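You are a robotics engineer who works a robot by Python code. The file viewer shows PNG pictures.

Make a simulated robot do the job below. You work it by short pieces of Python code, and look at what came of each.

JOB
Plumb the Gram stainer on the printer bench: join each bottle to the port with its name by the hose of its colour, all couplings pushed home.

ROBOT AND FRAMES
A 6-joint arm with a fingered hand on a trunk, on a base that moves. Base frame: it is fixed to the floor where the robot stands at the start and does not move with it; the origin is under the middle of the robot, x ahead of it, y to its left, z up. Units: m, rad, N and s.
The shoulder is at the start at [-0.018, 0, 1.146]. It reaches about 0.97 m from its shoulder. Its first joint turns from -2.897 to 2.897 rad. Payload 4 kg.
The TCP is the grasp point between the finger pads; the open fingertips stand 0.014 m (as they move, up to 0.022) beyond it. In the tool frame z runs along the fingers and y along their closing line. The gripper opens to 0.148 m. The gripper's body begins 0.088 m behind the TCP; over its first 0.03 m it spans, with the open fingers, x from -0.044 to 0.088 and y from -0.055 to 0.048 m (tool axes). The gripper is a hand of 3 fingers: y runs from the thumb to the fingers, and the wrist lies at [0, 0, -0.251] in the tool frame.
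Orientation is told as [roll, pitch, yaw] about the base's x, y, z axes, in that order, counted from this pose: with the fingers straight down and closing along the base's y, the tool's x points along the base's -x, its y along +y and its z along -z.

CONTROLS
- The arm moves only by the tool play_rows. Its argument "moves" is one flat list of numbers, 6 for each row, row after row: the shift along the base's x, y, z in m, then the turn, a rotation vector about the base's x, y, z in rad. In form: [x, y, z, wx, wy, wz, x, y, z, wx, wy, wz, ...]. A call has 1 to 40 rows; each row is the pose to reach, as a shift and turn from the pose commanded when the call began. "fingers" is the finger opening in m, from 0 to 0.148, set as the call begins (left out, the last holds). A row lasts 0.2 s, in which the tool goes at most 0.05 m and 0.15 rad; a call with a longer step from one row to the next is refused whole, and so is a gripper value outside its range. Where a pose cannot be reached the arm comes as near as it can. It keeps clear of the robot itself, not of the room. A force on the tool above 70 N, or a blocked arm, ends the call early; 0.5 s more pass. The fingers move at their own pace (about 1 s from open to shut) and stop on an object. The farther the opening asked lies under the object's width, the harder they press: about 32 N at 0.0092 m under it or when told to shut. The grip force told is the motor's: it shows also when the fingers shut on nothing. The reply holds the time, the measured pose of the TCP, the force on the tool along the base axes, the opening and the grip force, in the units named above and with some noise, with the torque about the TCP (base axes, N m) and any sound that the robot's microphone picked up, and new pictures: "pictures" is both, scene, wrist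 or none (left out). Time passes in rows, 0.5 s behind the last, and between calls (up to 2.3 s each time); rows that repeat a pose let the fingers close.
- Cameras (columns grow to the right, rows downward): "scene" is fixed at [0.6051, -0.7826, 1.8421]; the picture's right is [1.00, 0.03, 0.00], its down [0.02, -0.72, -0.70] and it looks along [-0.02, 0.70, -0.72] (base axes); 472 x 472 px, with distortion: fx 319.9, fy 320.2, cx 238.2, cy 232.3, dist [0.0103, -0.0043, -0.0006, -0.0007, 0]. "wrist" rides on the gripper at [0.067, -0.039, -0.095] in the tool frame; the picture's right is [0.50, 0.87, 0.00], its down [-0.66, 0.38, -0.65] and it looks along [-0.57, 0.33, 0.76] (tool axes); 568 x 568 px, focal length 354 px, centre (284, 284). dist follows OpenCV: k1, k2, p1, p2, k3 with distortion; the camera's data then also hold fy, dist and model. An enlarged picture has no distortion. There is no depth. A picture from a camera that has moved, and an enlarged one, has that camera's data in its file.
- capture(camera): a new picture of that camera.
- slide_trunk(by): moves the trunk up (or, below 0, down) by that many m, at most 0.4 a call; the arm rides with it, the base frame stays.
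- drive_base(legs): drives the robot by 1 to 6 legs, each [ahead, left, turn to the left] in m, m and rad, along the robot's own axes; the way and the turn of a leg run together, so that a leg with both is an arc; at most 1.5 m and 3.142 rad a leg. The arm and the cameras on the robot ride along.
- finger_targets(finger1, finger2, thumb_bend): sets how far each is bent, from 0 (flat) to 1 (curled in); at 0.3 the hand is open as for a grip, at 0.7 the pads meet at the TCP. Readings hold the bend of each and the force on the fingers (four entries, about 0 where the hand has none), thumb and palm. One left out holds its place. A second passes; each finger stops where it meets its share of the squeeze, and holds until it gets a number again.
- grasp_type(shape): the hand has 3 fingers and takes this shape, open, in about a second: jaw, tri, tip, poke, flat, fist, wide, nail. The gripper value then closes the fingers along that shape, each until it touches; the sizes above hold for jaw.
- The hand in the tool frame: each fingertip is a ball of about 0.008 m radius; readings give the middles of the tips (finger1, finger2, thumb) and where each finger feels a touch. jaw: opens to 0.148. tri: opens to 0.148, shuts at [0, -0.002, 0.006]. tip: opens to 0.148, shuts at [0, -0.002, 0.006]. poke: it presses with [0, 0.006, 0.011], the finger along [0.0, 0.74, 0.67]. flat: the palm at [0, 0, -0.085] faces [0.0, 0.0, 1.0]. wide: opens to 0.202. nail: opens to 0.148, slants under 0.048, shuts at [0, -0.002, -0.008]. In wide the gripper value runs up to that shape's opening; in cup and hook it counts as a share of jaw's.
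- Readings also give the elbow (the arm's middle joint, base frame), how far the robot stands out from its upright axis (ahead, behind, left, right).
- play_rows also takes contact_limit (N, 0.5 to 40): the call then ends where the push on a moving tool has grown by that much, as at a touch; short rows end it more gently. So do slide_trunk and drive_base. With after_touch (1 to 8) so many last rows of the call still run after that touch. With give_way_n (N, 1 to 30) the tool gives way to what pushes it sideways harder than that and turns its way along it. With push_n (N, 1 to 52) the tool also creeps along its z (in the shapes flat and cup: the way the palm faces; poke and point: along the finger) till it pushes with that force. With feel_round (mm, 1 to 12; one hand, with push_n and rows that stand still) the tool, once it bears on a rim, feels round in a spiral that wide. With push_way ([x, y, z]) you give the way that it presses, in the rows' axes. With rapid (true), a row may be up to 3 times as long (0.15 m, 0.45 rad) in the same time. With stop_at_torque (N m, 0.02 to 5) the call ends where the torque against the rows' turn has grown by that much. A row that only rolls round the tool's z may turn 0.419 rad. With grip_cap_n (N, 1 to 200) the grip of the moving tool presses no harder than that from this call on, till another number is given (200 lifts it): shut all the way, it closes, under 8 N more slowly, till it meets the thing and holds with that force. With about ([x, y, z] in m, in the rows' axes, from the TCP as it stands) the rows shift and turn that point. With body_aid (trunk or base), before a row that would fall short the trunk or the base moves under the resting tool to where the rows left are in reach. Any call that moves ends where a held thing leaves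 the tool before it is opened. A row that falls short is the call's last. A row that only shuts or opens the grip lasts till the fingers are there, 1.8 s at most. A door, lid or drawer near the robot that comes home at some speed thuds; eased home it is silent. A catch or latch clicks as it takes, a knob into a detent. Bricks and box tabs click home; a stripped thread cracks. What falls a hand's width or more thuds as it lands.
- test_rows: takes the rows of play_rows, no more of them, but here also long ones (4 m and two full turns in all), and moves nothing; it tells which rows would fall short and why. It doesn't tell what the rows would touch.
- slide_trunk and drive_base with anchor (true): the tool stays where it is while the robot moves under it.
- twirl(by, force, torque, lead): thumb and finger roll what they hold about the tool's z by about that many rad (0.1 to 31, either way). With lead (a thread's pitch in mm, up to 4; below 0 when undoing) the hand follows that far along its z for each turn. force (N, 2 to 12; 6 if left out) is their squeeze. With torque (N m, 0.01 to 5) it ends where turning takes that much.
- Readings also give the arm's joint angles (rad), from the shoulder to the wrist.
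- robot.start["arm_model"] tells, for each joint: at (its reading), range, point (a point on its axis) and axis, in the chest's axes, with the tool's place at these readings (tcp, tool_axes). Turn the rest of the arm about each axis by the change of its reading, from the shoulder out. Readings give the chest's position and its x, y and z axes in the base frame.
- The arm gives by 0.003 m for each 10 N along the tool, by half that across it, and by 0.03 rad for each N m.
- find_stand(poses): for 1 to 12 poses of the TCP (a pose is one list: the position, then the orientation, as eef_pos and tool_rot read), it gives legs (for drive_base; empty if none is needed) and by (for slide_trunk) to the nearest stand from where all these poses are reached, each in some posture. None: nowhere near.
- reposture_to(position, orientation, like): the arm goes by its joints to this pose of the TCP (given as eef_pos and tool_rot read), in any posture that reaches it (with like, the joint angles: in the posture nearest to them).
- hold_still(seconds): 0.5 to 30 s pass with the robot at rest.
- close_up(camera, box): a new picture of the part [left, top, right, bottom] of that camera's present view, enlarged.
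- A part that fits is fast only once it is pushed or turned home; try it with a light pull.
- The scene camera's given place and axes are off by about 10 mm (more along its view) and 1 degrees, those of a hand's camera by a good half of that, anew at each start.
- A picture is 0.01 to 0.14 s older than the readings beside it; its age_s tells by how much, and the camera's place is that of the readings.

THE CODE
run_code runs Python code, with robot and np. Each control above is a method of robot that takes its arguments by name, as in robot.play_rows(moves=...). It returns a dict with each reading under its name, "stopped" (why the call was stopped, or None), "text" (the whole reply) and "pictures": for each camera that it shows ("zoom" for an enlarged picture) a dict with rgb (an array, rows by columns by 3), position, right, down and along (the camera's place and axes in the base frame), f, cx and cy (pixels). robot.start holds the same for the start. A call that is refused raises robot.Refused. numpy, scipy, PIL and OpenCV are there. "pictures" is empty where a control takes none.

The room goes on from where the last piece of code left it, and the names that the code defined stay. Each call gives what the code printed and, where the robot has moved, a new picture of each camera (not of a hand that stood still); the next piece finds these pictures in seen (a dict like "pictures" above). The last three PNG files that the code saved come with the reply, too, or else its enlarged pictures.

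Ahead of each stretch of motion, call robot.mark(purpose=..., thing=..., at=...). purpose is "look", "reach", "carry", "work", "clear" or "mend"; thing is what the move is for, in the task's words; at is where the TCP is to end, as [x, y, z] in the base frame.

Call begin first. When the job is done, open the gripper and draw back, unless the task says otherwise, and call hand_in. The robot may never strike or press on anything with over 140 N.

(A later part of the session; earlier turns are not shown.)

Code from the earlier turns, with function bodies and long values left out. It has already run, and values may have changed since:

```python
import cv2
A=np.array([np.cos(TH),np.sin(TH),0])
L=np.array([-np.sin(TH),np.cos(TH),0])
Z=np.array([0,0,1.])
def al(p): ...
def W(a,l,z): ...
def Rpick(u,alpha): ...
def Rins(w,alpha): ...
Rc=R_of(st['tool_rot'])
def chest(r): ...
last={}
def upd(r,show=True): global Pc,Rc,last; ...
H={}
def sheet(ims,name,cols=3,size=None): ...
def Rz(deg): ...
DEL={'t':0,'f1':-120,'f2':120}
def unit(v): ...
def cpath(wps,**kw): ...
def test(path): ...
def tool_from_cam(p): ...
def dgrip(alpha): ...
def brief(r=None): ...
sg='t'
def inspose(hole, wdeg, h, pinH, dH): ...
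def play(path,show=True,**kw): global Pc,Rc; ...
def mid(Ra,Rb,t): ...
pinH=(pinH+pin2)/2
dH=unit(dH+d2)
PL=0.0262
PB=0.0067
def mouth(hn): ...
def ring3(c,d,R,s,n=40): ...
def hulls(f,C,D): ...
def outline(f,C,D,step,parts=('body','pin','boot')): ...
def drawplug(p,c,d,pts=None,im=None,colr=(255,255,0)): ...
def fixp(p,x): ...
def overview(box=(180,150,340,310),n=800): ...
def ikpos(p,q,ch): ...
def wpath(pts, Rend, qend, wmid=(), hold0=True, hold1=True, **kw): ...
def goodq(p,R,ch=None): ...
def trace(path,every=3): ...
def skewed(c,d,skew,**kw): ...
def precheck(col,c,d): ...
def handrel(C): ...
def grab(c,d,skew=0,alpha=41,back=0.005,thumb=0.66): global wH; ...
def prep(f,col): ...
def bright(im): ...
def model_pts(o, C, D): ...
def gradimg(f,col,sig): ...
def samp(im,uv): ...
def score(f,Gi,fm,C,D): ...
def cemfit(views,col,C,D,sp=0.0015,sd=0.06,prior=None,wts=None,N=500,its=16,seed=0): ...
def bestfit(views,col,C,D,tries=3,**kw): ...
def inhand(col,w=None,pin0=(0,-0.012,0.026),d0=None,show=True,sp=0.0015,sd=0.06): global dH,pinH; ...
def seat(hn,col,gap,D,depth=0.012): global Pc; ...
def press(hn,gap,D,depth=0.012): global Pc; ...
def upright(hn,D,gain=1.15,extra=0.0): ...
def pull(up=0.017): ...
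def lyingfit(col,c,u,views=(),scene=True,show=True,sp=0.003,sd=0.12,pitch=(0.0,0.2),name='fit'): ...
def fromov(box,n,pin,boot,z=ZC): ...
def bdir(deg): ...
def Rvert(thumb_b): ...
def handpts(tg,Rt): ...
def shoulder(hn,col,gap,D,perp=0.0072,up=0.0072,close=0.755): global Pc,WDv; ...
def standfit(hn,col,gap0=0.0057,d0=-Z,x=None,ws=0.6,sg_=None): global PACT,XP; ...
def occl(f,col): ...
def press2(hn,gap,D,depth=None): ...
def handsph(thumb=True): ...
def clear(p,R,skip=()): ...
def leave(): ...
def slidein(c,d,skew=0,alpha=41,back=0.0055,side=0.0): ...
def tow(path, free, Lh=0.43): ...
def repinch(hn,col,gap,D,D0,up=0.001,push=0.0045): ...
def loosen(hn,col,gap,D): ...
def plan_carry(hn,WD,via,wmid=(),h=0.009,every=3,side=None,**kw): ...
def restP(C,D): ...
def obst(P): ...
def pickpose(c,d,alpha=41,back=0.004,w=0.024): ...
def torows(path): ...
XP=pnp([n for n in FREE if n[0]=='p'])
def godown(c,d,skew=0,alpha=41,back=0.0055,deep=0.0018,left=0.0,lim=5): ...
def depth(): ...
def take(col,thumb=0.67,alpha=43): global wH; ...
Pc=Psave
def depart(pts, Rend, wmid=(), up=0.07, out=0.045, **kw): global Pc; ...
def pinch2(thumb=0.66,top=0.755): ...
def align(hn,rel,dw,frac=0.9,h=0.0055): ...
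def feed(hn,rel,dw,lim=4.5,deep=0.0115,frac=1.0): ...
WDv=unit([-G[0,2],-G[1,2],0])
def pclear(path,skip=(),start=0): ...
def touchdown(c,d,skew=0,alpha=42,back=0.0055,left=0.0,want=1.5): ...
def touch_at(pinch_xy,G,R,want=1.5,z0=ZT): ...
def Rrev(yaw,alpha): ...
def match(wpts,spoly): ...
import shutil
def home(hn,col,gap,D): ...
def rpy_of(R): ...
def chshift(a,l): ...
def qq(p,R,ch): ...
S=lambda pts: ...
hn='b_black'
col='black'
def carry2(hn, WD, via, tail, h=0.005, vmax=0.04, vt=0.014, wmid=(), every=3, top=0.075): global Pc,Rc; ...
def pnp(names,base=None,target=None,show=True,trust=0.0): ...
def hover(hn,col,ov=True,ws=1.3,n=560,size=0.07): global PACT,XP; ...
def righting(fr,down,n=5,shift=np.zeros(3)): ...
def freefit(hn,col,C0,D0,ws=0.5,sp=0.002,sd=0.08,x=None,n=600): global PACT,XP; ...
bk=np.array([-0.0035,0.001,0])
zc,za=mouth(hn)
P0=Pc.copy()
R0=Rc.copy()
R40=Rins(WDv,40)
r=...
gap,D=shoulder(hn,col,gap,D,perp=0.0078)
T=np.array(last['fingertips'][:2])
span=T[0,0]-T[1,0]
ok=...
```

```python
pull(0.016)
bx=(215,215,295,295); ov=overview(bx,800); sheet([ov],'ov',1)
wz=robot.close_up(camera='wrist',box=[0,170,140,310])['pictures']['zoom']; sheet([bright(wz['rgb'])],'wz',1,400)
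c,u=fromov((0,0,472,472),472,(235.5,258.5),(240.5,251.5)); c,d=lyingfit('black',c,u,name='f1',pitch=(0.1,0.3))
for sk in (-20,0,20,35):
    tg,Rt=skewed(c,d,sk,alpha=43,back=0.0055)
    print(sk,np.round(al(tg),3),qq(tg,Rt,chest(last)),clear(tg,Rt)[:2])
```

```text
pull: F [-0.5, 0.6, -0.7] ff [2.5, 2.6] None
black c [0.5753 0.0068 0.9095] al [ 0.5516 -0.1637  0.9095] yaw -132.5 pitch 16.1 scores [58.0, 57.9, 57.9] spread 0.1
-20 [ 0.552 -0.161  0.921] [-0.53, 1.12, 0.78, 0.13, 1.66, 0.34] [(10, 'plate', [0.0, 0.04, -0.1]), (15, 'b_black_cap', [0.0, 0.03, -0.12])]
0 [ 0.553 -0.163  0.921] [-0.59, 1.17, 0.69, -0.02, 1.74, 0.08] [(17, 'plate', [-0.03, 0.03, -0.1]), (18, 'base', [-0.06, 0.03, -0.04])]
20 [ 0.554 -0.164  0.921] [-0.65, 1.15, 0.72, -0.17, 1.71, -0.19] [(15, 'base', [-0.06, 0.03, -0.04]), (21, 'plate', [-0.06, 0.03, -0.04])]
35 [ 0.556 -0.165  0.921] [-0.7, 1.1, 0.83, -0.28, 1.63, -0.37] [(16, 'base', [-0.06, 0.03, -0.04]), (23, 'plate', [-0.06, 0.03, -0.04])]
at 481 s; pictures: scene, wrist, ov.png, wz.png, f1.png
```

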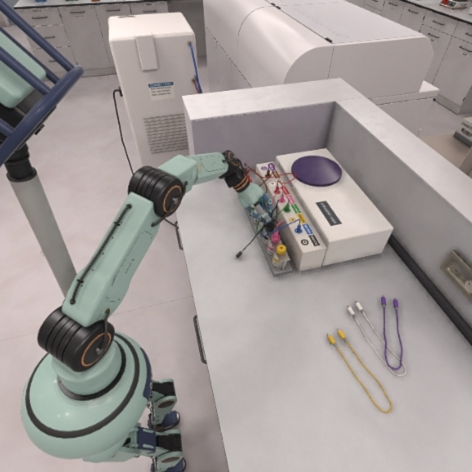

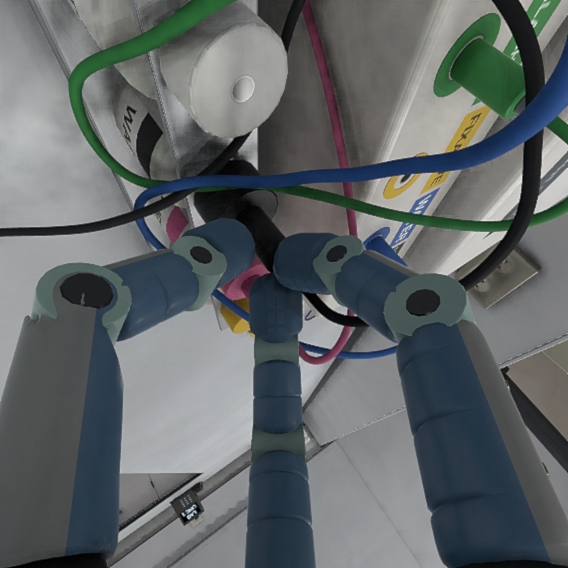

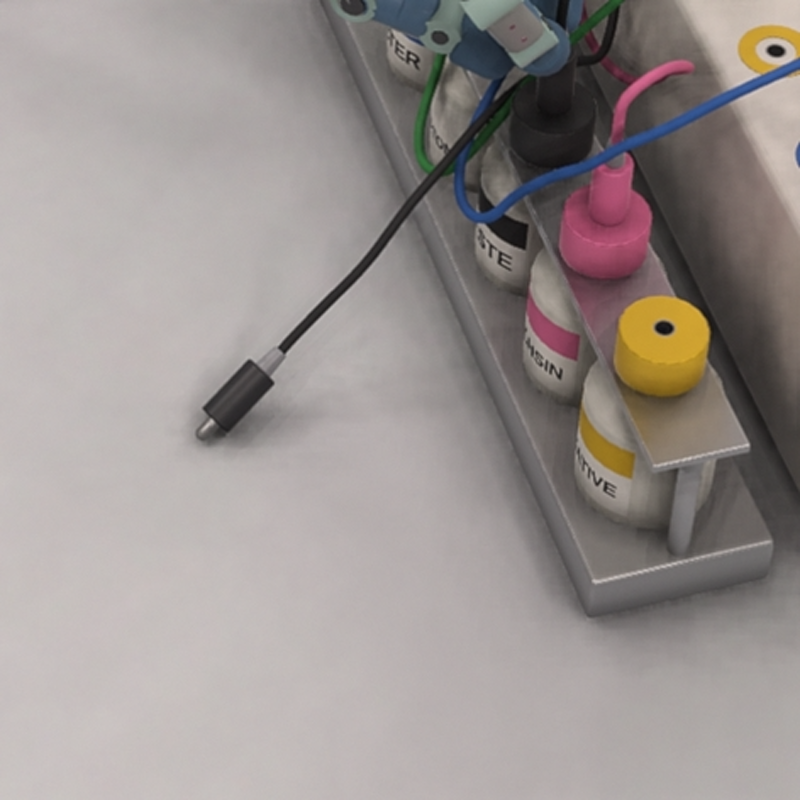

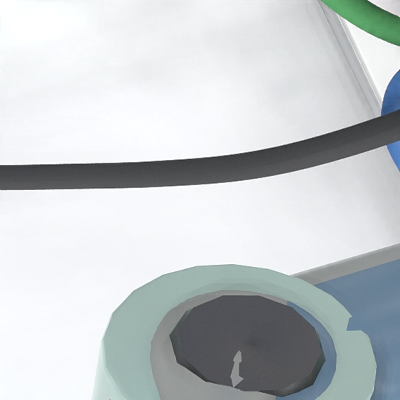

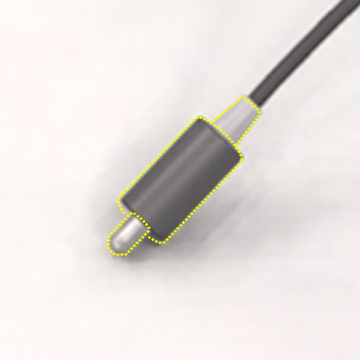

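```python
SK=10; AL=46
tg,Rt=skewed(c,d,SK,alpha=AL,back=0.0055); print(clear(tg,Rt))
path=depart([W(0.56,-0.14,1.12),tg+Z*0.11-A*0.01,tg+Z*0.05],Rt,vmax=0.04)
trace(path,2); t=test(path); m=pclear(path,start=2)
if 'every row' in t and m>15:
    robot.mark(purpose='reach',thing='other black plug',at=tg.tolist())
    r=play(path,fingers=0.024); brief(); OTHER=[]
    w_=robot.close_up(camera='wrist',box=[220,150,420,350])['pictures']['zoom']
    C,D=lyingfit('black',c,d,[w_],name='f1',pitch=(0.2,0.3))
    sheet([overview((180,170,320,310),800)],'ov',1)
```

```text
[(18, 'base', [-0.06, 0.03, -0.04]), (24, 'plate', [-0.06, 0.03, -0.04]), (26, 'b_black_cap', [-0.03, 0.03, -0.1])]
0 [ 0.665 -0.122  1.05 ] wr [ 0.53 -0.03  1.24] [-0.81  0.8   1.14 -0.86  1.14  1.76] 
2 [ 0.636 -0.103  1.11 ] wr [ 0.5  -0.02  1.3 ] [-0.87  0.73  1.1  -0.83  1.26  1.72] 
4 [ 0.629 -0.101  1.123] wr [ 0.51 -0.02  1.33] [-0.86  0.73  1.02 -0.71  1.33  1.44] 
6 [ 0.616 -0.104  1.131] wr [ 0.53 -0.03  1.35] [-0.83  0.73  0.94 -0.58  1.41  1.12] 
8 [ 0.598 -0.113  1.132] wr [ 0.54 -0.04  1.37] [-0.8   0.73  0.92 -0.46  1.48  0.82] 
10 [ 0.578 -0.128  1.123] wr [ 0.55 -0.06  1.36] [-0.77  0.72  0.93 -0.35  1.55  0.56] 
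12 [ 0.56  -0.142  1.103] wr [ 0.58 -0.07  1.34] [-0.73  0.74  0.93 -0.24  1.62  0.31] 
14 [ 0.549 -0.156  1.057] wr [ 0.61 -0.08  1.29] [-0.68  0.83  0.91 -0.15  1.68  0.07] 
16 [ 0.551 -0.164  0.984] wr [ 0.64 -0.09  1.21] [-0.63  1.    0.82 -0.1   1.71 -0.05] 
17 [ 0.553 -0.164  0.971] wr [ 0.64 -0.09  1.19] [-0.63  1.03  0.8  -0.09  1.71 -0.05] 
18 rows: every row is in reach
least room [((25, 'plate', [-0.06, 0.03, -0.04]), 17), ((33, 'plate', [-0.06, 0.03, -0.04]), 16), ((48, 'b_pink', [-0.06, 0.03, -0.04]), 15)]
t 484.6 stop None pos [0.5752 0.0064 0.9706] al [ 0.5514 -0.164   0.9706] rpy [-0.49, -0.002, -0.564] F [-0.2, -0.2, -0.2] w 0.0248 gf 0.2
 bend [0.64, 0.63, 0.63] ff [0.0, 0.0, 0.0, 0.1, 0.0, 0.1] tq [0.02, 0.0, 0.01] 
 tips(grip) [[0.0165, 0.0104, 0.0064], [-0.0167, 0.01, 0.006], [-0.0004, -0.0202, 0.0064]]
black c [0.5757 0.0047 0.9123] al [ 0.5513 -0.1657  0.9123] yaw -141.2 pitch 29.9 scores [92.2, 92.2, 92.0] spread 0.2
at 485 s; pictures: scene, wrist, f1.png, ov.png
```

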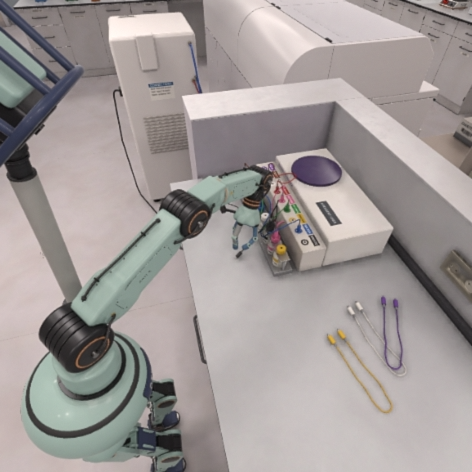

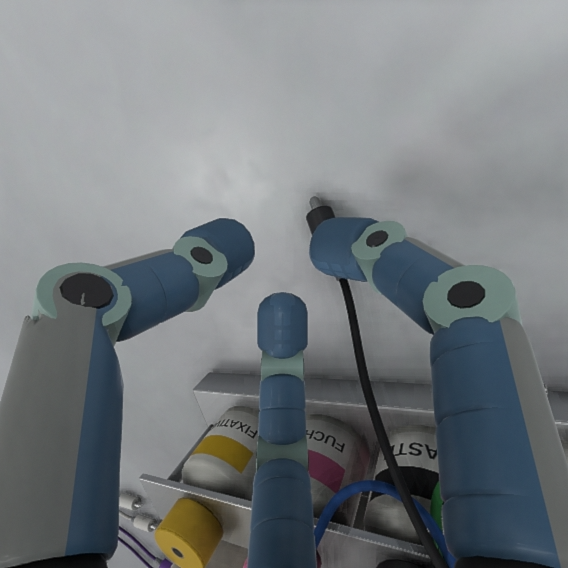

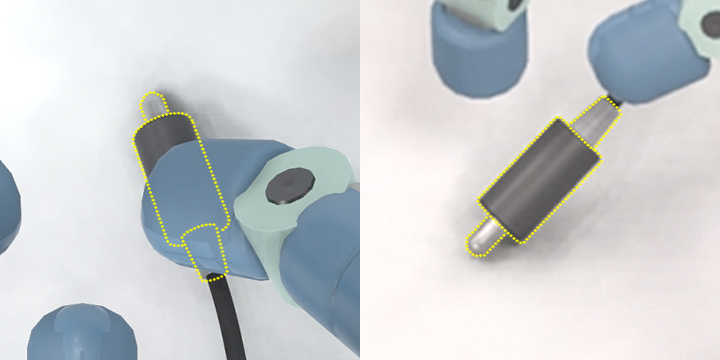

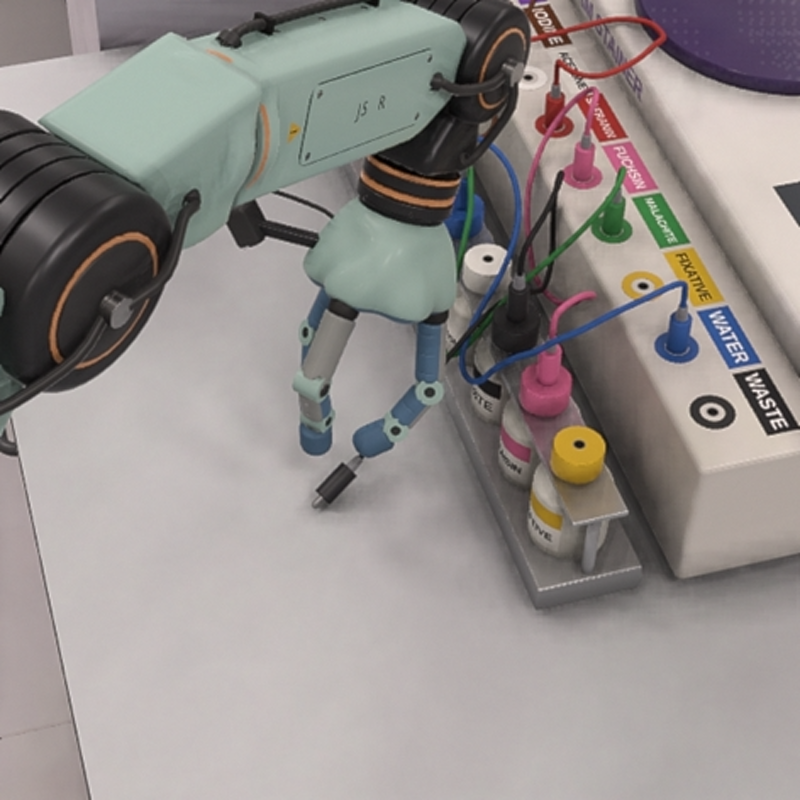

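```python
def airpose(c,d,alpha=44,back=0.0065,skew=0):
    u=unit([d[0],d[1],0]); pitch=np.degrees(np.arcsin(-d[2])); G=Rz(skew)@Rpick(u,alpha+pitch); p=c-d*(PL/2-back)
    return p-G@np.array([0,0.0065,0.0065]),G
c,d=C.copy(),D.copy(); tg,Rt=airpose(c,d,alpha=43,skew=4); print(al(tg),clear(tg,Rt),qq(tg,Rt,chest(last)))
path=cpath([(tg+Z*0.035,mid(Rc,Rt,0.8)),(tg+Z*0.017,Rt)],vmax=0.015); t=test(path); m=pclear(path)
if 'every row' in t and m>12: r=play(path); brief()
w_=robot.close_up(camera='wrist',box=[194,190,394,390])['pictures']['zoom']
C,D=lyingfit('black',c,d,[w_],name='f1',pitch=(0.45,0.3))
```

```text
[ 0.5528 -0.1654  0.9237] [(33, 'base', [-0.06, 0.03, -0.04]), (34, 'plate', [-0.06, 0.03, -0.04]), (40, 'b_black_cap', [0.0, 0.04, -0.1])] [-0.59, 0.9, 1.14, -0.02, 1.3, 0.16]
4 rows: every row is in reach
least room [((26, 'plate', [-0.06, 0.03, -0.04]), 0), ((29, 'plate', [-0.06, 0.03, -0.04]), 1), ((33, 'plate', [-0.06, 0.03, -0.04]), 2)]
t 485.6 stop None pos [0.5761 0.0065 0.9394] al [ 0.5523 -0.1641  0.9394] rpy [-0.305, -0.002, -0.821] F [-0.5, -0.5, 0.1] w 0.0248 gf 0.1
 bend [0.64, 0.63, 0.63] ff [0.1, 0.0, 0.0, 0.0, 0.0, 0.0] tq [-0.02, -0.02, 0.01] 
 tips(grip) [[0.0165, 0.0104, 0.0064], [-0.0167, 0.01, 0.006], [-0.0004, -0.0202, 0.0064]]
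black c [0.5758 0.0043 0.9128] al [ 0.5513 -0.1661  0.9128] yaw -141.3 pitch 29.8 scores [91.3, 91.3, 91.3] spread 0.0
at 486 s; pictures: scene, wrist, f1.png
```

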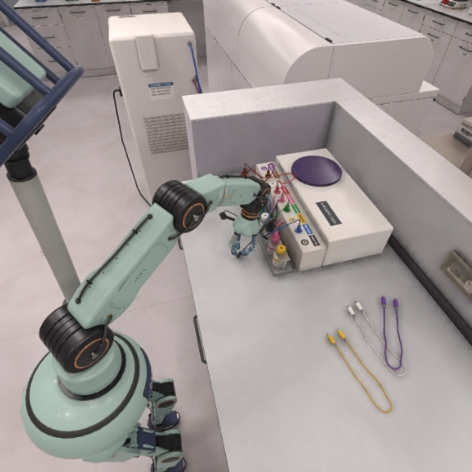

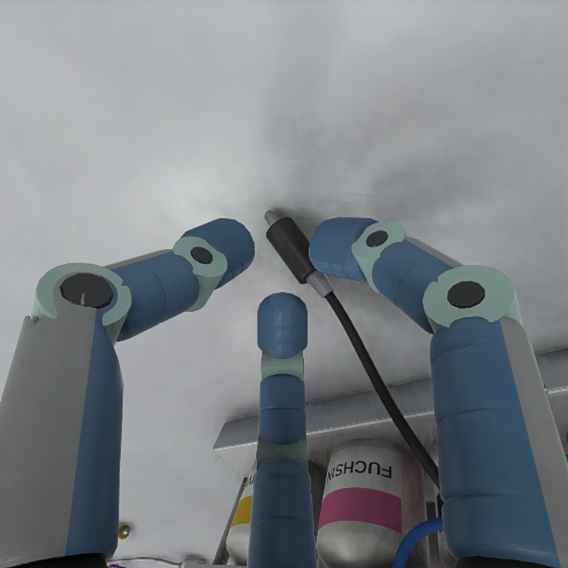

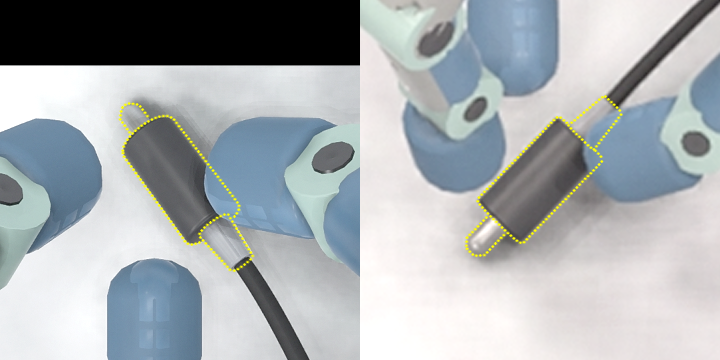

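```python
c,d=C.copy(),D.copy(); tg,Rt=airpose(c,d,alpha=43,skew=2); dv=Pc-tool_from_cam(w_)[0]; print(np.round(dv*1000,1)); tg=tg+dv*0.8
r=play(cpath([(tg+Z*0.008,Rt),(tg,Rt)],vmax=0.007),contact_limit=4); brief()
im=inhand('black',pin0=np.array([0,0.0065,0.0065])+dgrip(43)*(PL-0.0065+PB),d0=dgrip(43),show=True,sp=0.002); depth()
```

```text
[ 0.7 -0.3  1.6]
t 486.7 stop None pos [0.5772 0.0061 0.9253] al [ 0.5532 -0.1649  0.9253] rpy [-0.302, 0.0, -0.854] F [-0.3, 0.3, -1.1] w 0.0248 gf 0.0
 bend [0.64, 0.63, 0.63] ff [0.0, 0.1, 0.1, 0.0, 0.0, 0.0] tq [0.0, 0.0, 0.02] 
 tips(grip) [[0.0165, 0.0104, 0.0064], [-0.0167, 0.01, 0.006], [-0.0004, -0.0202, 0.0064]]
in hand: pin [ 0.0004 -0.011   0.0272] d [ 0.0329 -0.6811  0.7314] alpha 43.0 scores [49.9, 49.9, 49.8] spread 0.0
tips above the axis (mm) [-1.5 -0.9] from the rear [3.6 2.5]
at 487 s; pictures: scene, wrist, hand.png
```

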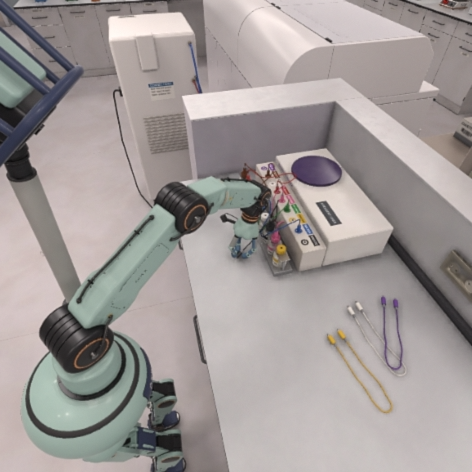

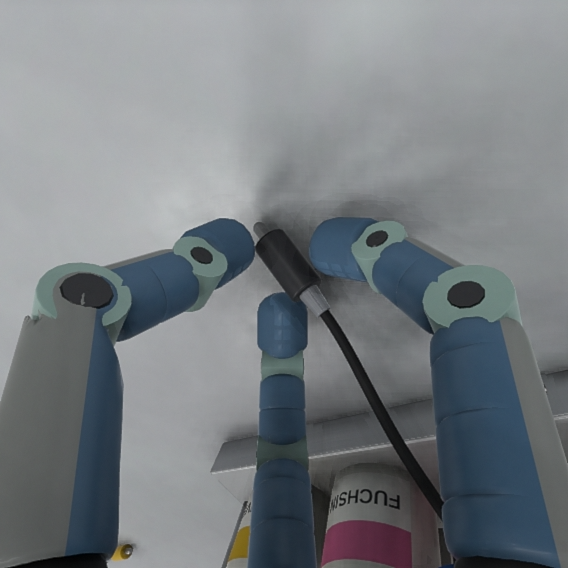

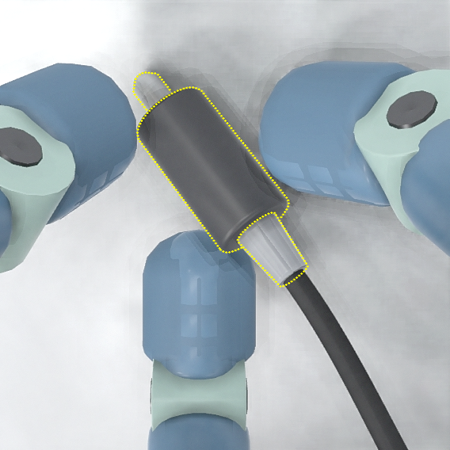

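```python
r=play([(Pc-Z*0.0016+d*0.0008,Rc)],show=False)
ok=take('black',thumb=0.665,alpha=43)
```

```text
step 1 [4.8, 4.9] [0.0136, -0.0124]
t 489.6 stop None pos [0.5774 0.0045 0.922 ] al [ 0.5529 -0.1664  0.922 ] rpy [-0.301, 0.0, -0.854] F [-0.1, 0.3, 0.3] w 0.0094 gf 6.4
 bend [0.66, 0.66, 0.66] ff [5.7, 5.8, 0.0, 0.0, 0.9, 0.0] tq [0.01, 0.03, -0.02] 
 tips(grip) [[0.0116, 0.0038, 0.0071], [-0.0109, 0.0048, 0.0079], [-0.0001, -0.0166, 0.0064]]
 touch(grip) [[0.007, 0.003, 0.0072], [-0.0074, 0.003, 0.0073], [0.0, -0.0112, 0.0104]]
  ['mean force: [0.05, 0.0, 0.73]']
in hand: pin [ 0.0003 -0.016   0.0265] d [ 0.0168 -0.6697  0.7424] alpha 42.1 scores [41.6, 41.5, 41.5] spread 0.0
tips above the axis (mm) [-1.7 -2.9] from the rear [5.4 5. ]
at 490 s; pictures: scene, wrist, fit.png
```

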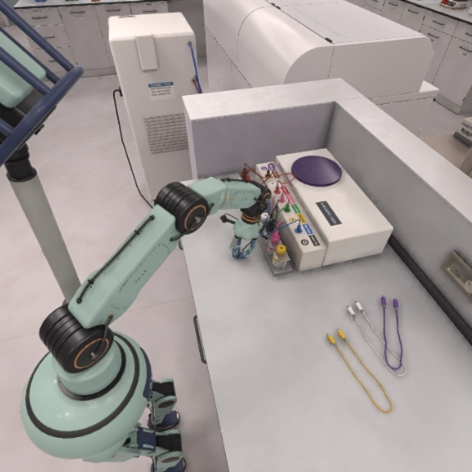

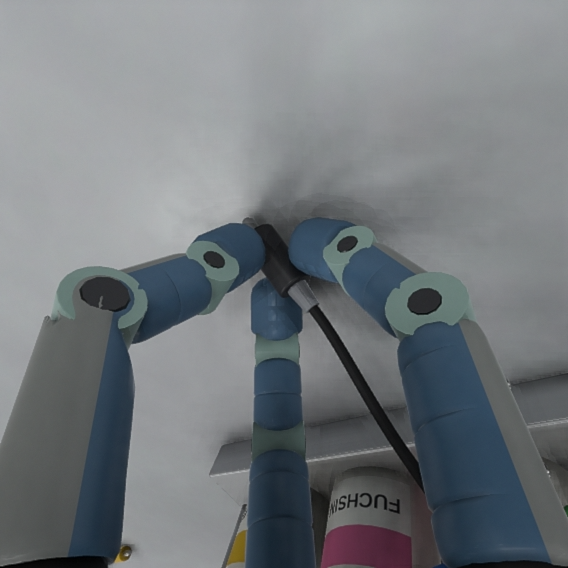

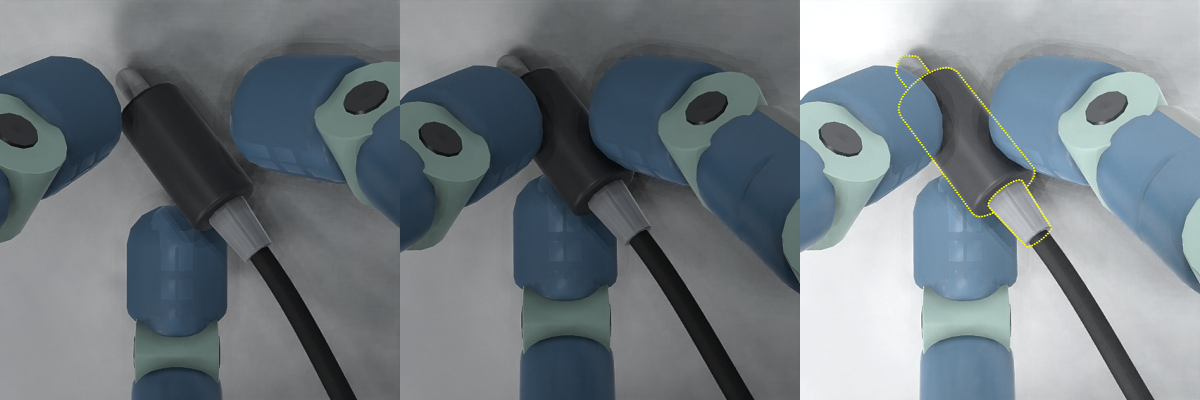

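```python
hn='p_black'; WD=-15
for wd in (-8,-15,-22):
    tg,Rt=inspose(H[hn],wd,-0.004,pinH,dH); print(wd,qq(tg,Rt,chest(last)),clear(tg,Rt,skip=('machine',)))
tg,Rt,path=plan_carry(hn,WD,[W(0.55,-0.165,1.08),W(0.57,-0.17,1.27),W(0.68,-0.26,1.29),W(0.745,-0.27,1.22)],h=0.07,vmax=0.035)
t=test(path); m=pclear(path,start=1)
if 'every row' in t and m>15:
    robot.mark(purpose='carry',thing='black plug to the waste port',at=(tg-Z*0.06).tolist())
    r=play(path); brief()
w=robot.capture(camera='wrist')['pictures']['wrist']; zz=robot.close_up(camera='scene',box=[235,165,335,265])['pictures']['zoom']
sheet([cv2.resize(zz['rgb'],(900,900),interpolation=cv2.INTER_CUBIC)],'fit',1)
```

```text
-8 [-0.49, 0.62, 1.49, -1.03, 0.54, 1.41] [(12, 'p_blue', [0.03, 0.02, -0.01]), (18, 'b_yellow_cap', [0.0, -0.05, -0.03]), (36, 'b_pink', [0.0, -0.06, -0.04])]
-15 [-0.51, 0.65, 1.43, -1.01, 0.65, 1.49] [(14, 'p_blue', [0.03, 0.02, -0.01]), (18, 'b_yellow_cap', [0.0, -0.05, -0.03]), (27, 'b_pink', [0.0, -0.06, -0.06])]
-22 [-0.54, 0.69, 1.35, -0.98, 0.77, 1.55] [(17, 'p_blue', [0.03, 0.02, -0.01]), (17, 'b_pink', [0.0, -0.06, -0.06]), (20, 'b_yellow_cap', [0.0, -0.05, -0.03])]
goal [-0.52  0.57  1.35 -0.86  0.75  1.29]
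0 [ 0.553 -0.166  0.927] wr [ 0.62 -0.14  1.17] [-0.58  0.9   1.15 -0.01  1.3   0.18] 
3 [ 0.552 -0.166  1.007] wr [ 0.59 -0.15  1.25] [-0.6   0.71  1.25 -0.03  1.28  0.22] 
6 [ 0.554 -0.166  1.106] wr [ 0.54 -0.16  1.36] [-0.65  0.48  1.35 -0.13  1.22  0.34] 
9 [ 0.565 -0.17   1.205] wr [ 0.5  -0.18  1.45] [-0.69  0.3   1.38 -0.23  1.15  0.47] 
12 [ 0.614 -0.206  1.277] wr [ 0.49 -0.21  1.49] [-0.65  0.21  1.38 -0.41  1.04  0.7 ] 
15 [ 0.695 -0.26   1.27 ] wr [ 0.53 -0.24  1.46] [-0.55  0.28  1.36 -0.62  0.91  0.98] 
18 [ 0.751 -0.261  1.191] wr [ 0.58 -0.22  1.37] [-0.52  0.46  1.35 -0.81  0.78  1.23] 
21 [ 0.757 -0.253  1.119] wr [ 0.6  -0.21  1.31] [-0.52  0.57  1.35 -0.86  0.75  1.29] 
22 rows: every row is in reach
least room [((35, 'plate', [-0.06, 0.03, -0.04]), 1), ((42, 'plate', [-0.06, 0.03, -0.04]), 2), ((56, 'b_pink', [-0.06, 0.03, -0.04]), 3)]
t 494.5 stop None pos [ 0.799  -0.0168  1.1172] al [ 0.7583 -0.2523  1.1172] rpy [0.732, -0.025, -1.535] F [0.4, 0.0, 1.4] w 0.0083 gf 6.3
 bend [0.66, 0.67, 0.65] ff [5.4, 5.5, 0.1, 0.0, 0.9, 0.1] tq [0.0, 0.0, -0.01] 
 tips(grip) [[0.0116, 0.0038, 0.0071], [-0.0109, 0.0048, 0.0079], [0.0004, -0.015, 0.0041]]
 touch(grip) [[0.0071, 0.0031, 0.0075], [-0.0068, 0.0024, 0.0071], [-0.0003, -0.0097, 0.0093]]
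at 494 s; pictures: scene, wrist, fit.png
```

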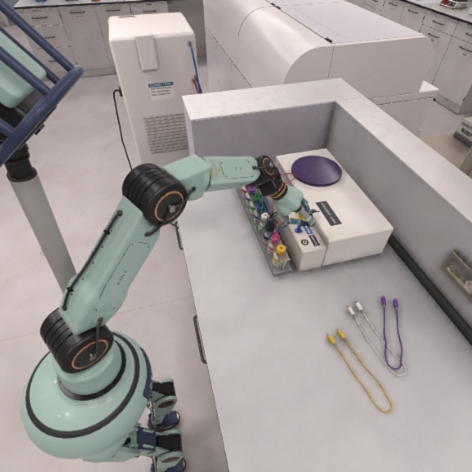

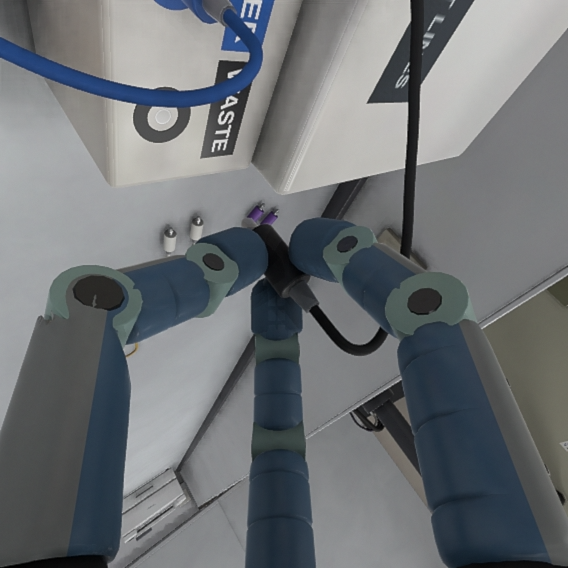

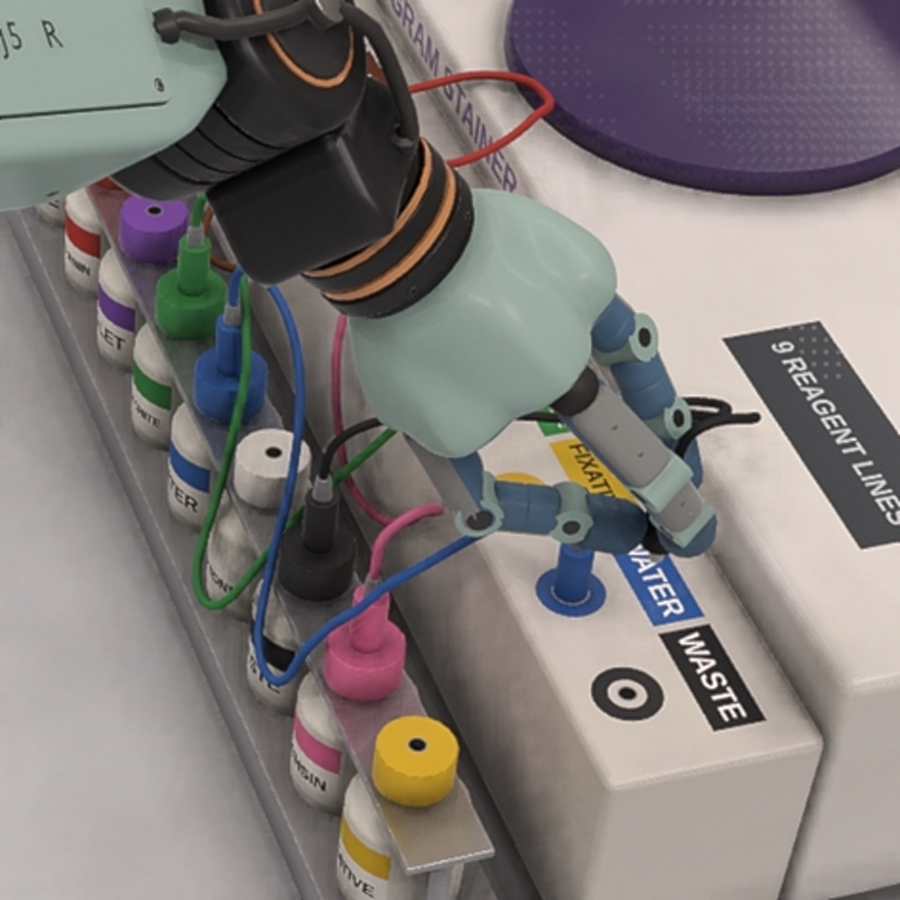

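```python
im=inhand('black',pin0=pinH,d0=dH,show=False); depth()
tg,Rt=inspose(H[hn],WD,0.006,pinH,dH)
r=play(cpath([(0.5*(Pc+tg)-L*0.006,mid(Rc,Rt,0.7)),(tg+Z*0.008,Rt),(tg,Rt)],vmax=0.018)); brief()
OTHER=['blue']; rel,dw=hover(hn,col); depth()
```

```text
in hand: pin [ 0.0002 -0.0163  0.0265] d [ 0.0177 -0.6754  0.7373] alpha 42.5 scores [46.8, 46.8, 46.8] spread 0.0
tips above the axis (mm) [-1.7 -3. ] from the rear [5.3 4.8]
t 495.8 stop None pos [ 0.7995 -0.0183  1.0553] al [ 0.7583 -0.2539  1.0553] rpy [0.741, -0.022, -1.535] F [0.1, 0.9, 0.4] w 0.0083 gf 6.0
 bend [0.66, 0.67, 0.65] ff [5.4, 5.6, 0.0, 0.1, 0.9, 0.0] tq [0.01, 0.01, 0.02] 
 tips(grip) [[0.0116, 0.0038, 0.0071], [-0.0109, 0.0048, 0.0079], [0.0004, -0.015, 0.0041]]
 touch(grip) [[0.0074, 0.0023, 0.0074], [-0.0068, 0.0028, 0.0075], [0.0001, -0.0099, 0.0086]]
in hand: pin [ 0.0003 -0.0166  0.0263] d [ 0.0236 -0.6767  0.7359] alpha 42.6 scores [32.0, 31.9, 31.9] spread 0.1
pnp [('p_black', 24, [-1.9, 0.9])] prior [0.1 0.  0.7] shift [0.4 0.  1.1] res 0.3
wrist only: pin-hole mm [-0.1 -0.1  8.5] lean [ 0.2 -0. ] actual-cmd [ 0.3  0.  -0.1]
both views: pin-hole mm [ 0.3 -0.4  8.2] lean [ 0.9 -0.7] [48.3, 48.3]
tips above the axis (mm) [-2.  -3.3] from the rear [5.2 4.6]
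at 496 s; pictures: scene, wrist, fit.png
```

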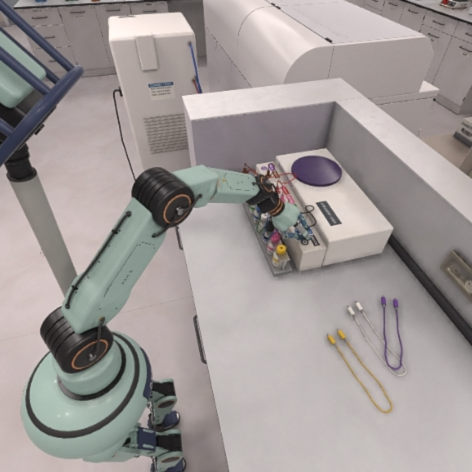

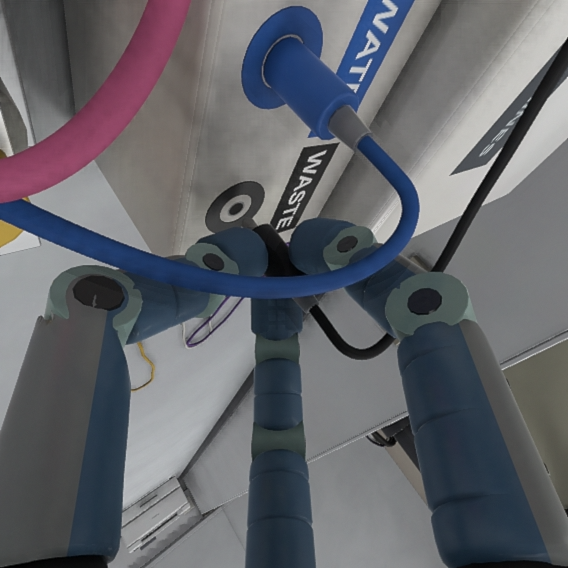

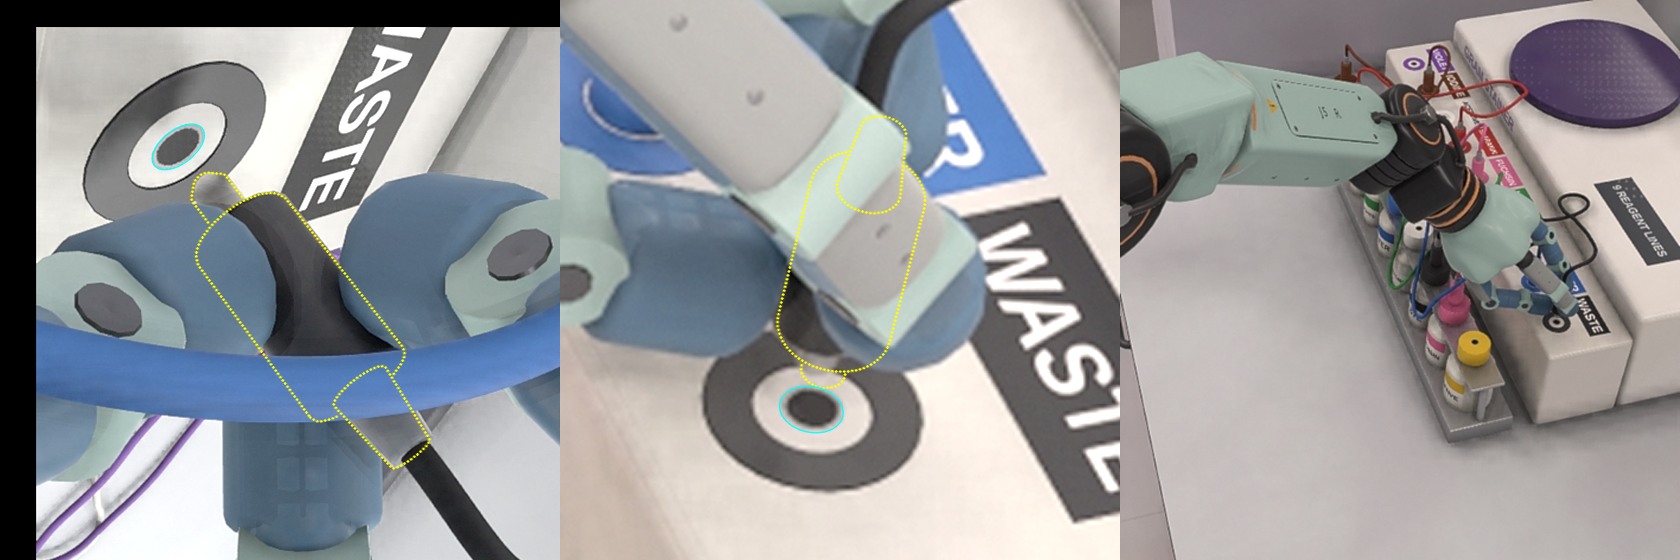

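```python
robot.mark(purpose='work',thing='black plug into the waste port',at=(Pc-Z*0.012).tolist())
base=feed(hn,rel*np.array([0.6,0.6,1]),dw,frac=0.5,lim=6.5); brief(); gap,D=standfit(hn,col)
```

```text
fed: ball centre 4.8 mm below the mouth F [0.0, -1.3, 2.3] ff [5.4, 5.5, 0.0, 0.0, 0.3, 0.1] stop stopped in row 11: the force on the tool changed b None
 bend [0.66, 0.66, 0.65] ff [5.4, 5.5, 0.0, 0.0, 0.3, 0.1] tq [-0.04, -0.03, 0.0] 
 tips(grip) [[0.0114, 0.0056, 0.0078], [-0.0121, 0.0052, 0.0083], [0.0005, -0.0135, 0.0041]]
 touch(grip) [[0.008, 0.0035, 0.0067], [-0.007, 0.004, 0.0074], [0.0005, -0.009, 0.0086]]
  ["stopped in row 11: the force on the tool changed by as much as was asked; the commanded pose now lies on the row's line, as far along as the tool got"]
pnp [] prior [0. 0. 0.] shift [0. 0. 0.] res 0.0
gap 4.0 mm lean deg (x,y) [-3.6  5.2] axis off [ 1.1 -1.2  0.2] scores [48.4, 48.3] actual-cmd [-0.1 -0.1  0.6]
at 499 s; pictures: scene, wrist, fit.png
```

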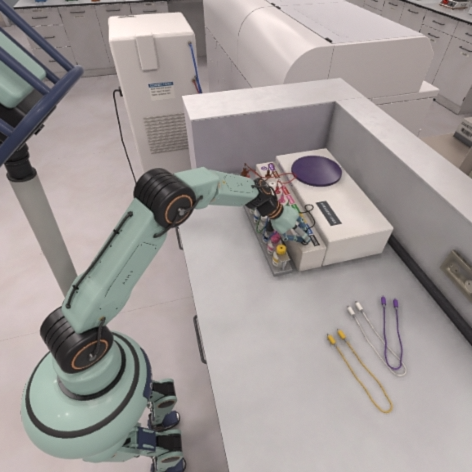

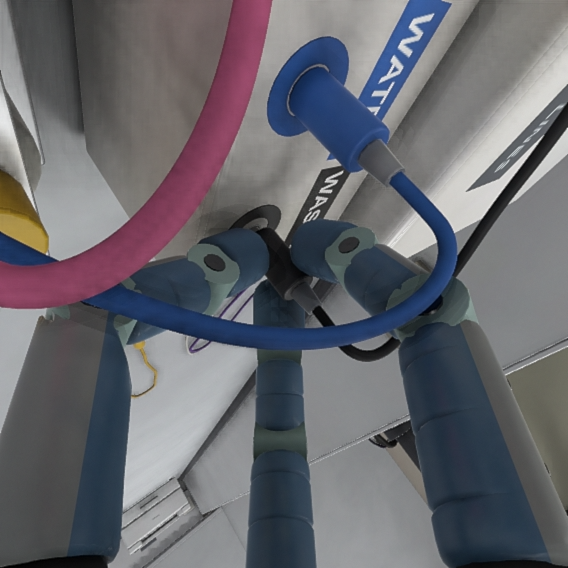

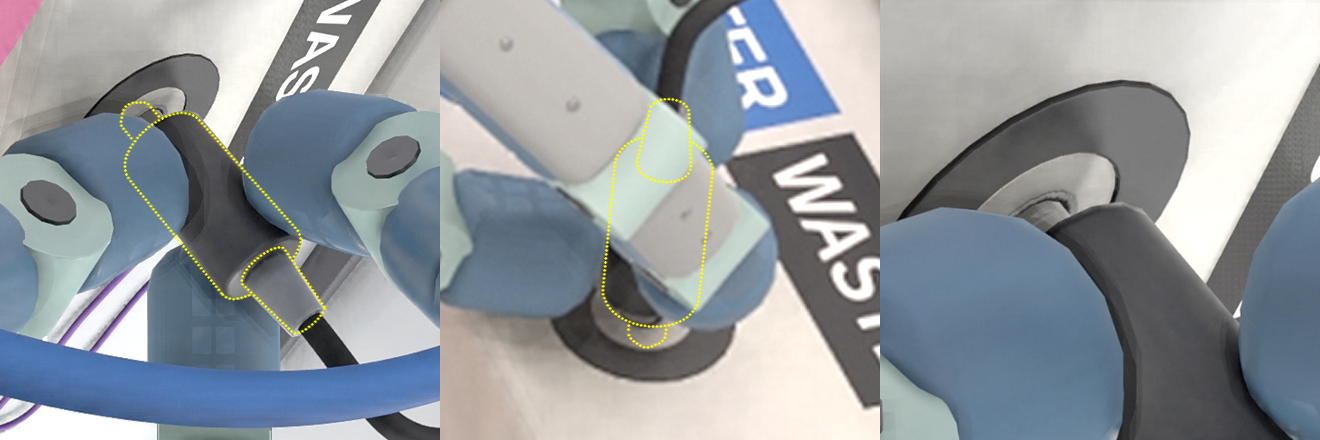

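```python
good,gap,D=loosen(hn,col,gap,D); print(good)
```

```text
loose: F [-0.5, -0.4, -0.4] ff [0.0, 0.1]
pnp [] prior [0. 0. 0.] shift [0. 0. 0.] res 0.0
gap 4.4 mm lean deg (x,y) [4.1 3.6] axis off [ 1.1 -0.7 -0. ] scores [52.7, 52.7] actual-cmd [ 0.1 -0.2 -0.1]
True
at 500 s; pictures: scene, wrist, fit.png
```

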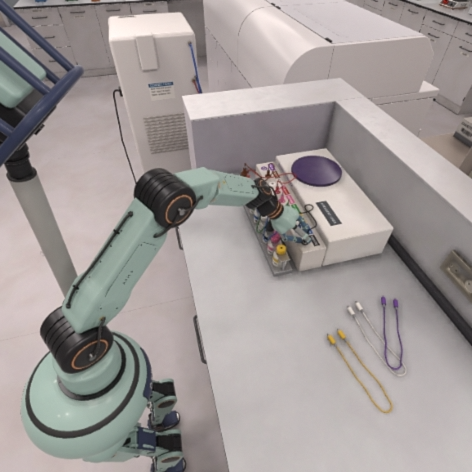

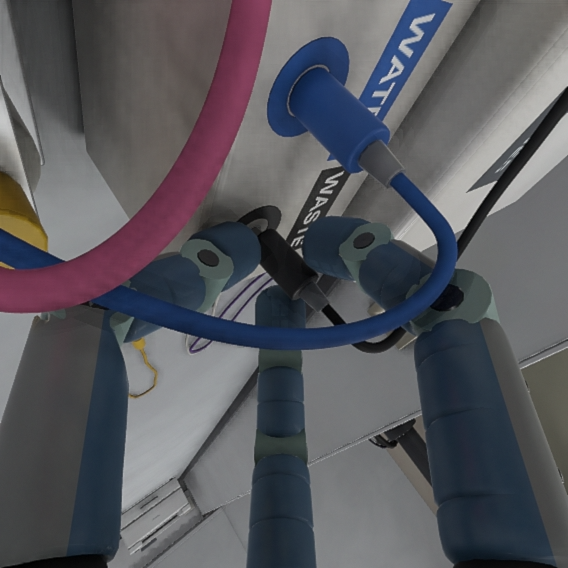

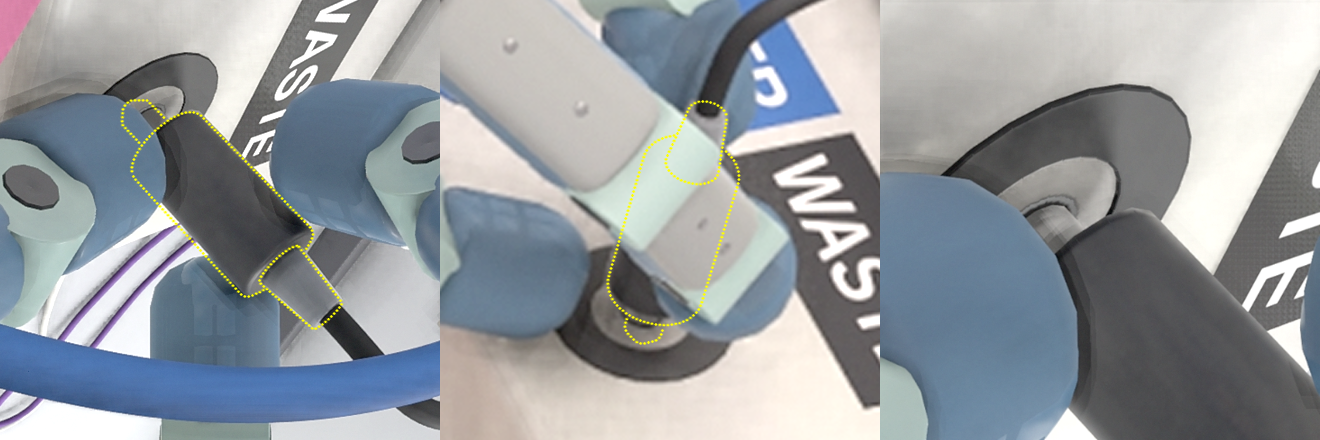

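```python
def reltop(hn,col,gap,D):
    # the plug's top as the hand camera alone sees it; corrects where the hand is taken to be
    X=H[hn]; wz=robot.close_up(camera='wrist',box=[190,170,390,370])['pictures']['zoom']; fw=fixp(wz,XP); C0=X-D*(gap+PL/2); e=unit(C0-fw['position'])
    def pr(C,D_):
        v=C-C0; t=v@e; return 0.5*(t/0.001)**2+0.5*(np.linalg.norm(v,axis=1)/0.003)**2+0.5*(np.linalg.norm(D_-D,axis=1)/0.06)**2
    C,D2,sc,spread=bestfit([fw],col,C0,D,sp=0.001,sd=0.03,prior=pr,tries=2)
    dv=(C-D2*PL/2)-(C0-D*PL/2); print('top seen off by',np.round(dv*1000,1),'lean',np.round(np.degrees(-D2[:2]),1),sc); return dv
def shoulder(hn,col,gap,D,perp=0.0078,up=0.0072,close=0.755):
    global Pc,WDv
    X=H[hn]; G=Rc@Rz(-DEL[sg]); wd=unit(np.cross(Z,G[:,0])); wd=wd*np.sign(wd@-G[:,2]); WDv=wd; top=X-D*(gap+PL); Rn=Rins(wd,40)@Rz(DEL[sg])
    dv=reltop(hn,col,gap,D); dv=dv*min(1,0.003/np.linalg.norm(dv))
    Pc=PACT-dv+Z*0.0005
    tgt=top+wd*perp+Z*up
    r=play([(Pc*0.55+tgt*0.45,mid(Rc,Rn,0.45)),(tgt,Rn)],show=False,fingers=0.024)
    r=upd(robot.finger_targets(finger1=close,finger2=close),False); print('on the shoulder: F',r['force'],'ff',r['finger forces'][:2],[np.round(t,4).tolist() for t in r['fingertips'][:2]])
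    return standfit(hn,col,gap,D,sg_=0.001)
def home(hn,col,gap,D):
    gap,D=shoulder(hn,col,gap,D)
    T=np.array(last['fingertips'][:2]); span=T[0,0]-T[1,0]
    if not(gap<0.0075 and np.linalg.norm(D[:2])<0.19 and 0.0168<span<0.0225 and min(last['finger forces'][:2])>3):
        print('CHECK before pressing',span); return False,gap,D
    ok=press2(hn,gap,D,depth=gap+0.0113); print(ok)
    if ok:
        pull(0.016); zc,za=mouth(hn); sheet([bright(zc['rgb']),bright(za['rgb']),overview((180,160,340,320),760)],'home',3,600)
    return ok,gap,D
ok,gap,D=home(hn,col,gap,D)
```

```text
top seen off by [ 0.9 -0.6  0.1] lean [4.7 3.3] [42.1, 42.1]
Traceback (most recent call last):
  File "code283", line 26, in <module>
    ok,gap,D=home(hn,col,gap,D)
             ~~~~^^^^^^^^^^^^^^
  File "code283", line 18, in home
    gap,D=shoulder(hn,col,gap,D)
          ~~~~~~~~^^^^^^^^^^^^^^
  File "code283", line 14, in shoulder
    r=play([(Pc*0.55+tgt*0.45,mid(Rc,Rn,0.45)),(tgt,Rn)],show=False,fingers=0.024)
  File "code51", line 6, in play
    r=upd(robot.play_rows(moves=torows(part),**kw),show)
          ~~~~~~~~~~~~~~~^^^^^^^^^^^^^^^^^^^^^^^^^
Refused: row 1 steps farther than a row can; nothing moved
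at 500 s; pictures: scene, wrist, 1697_zoom.png
```

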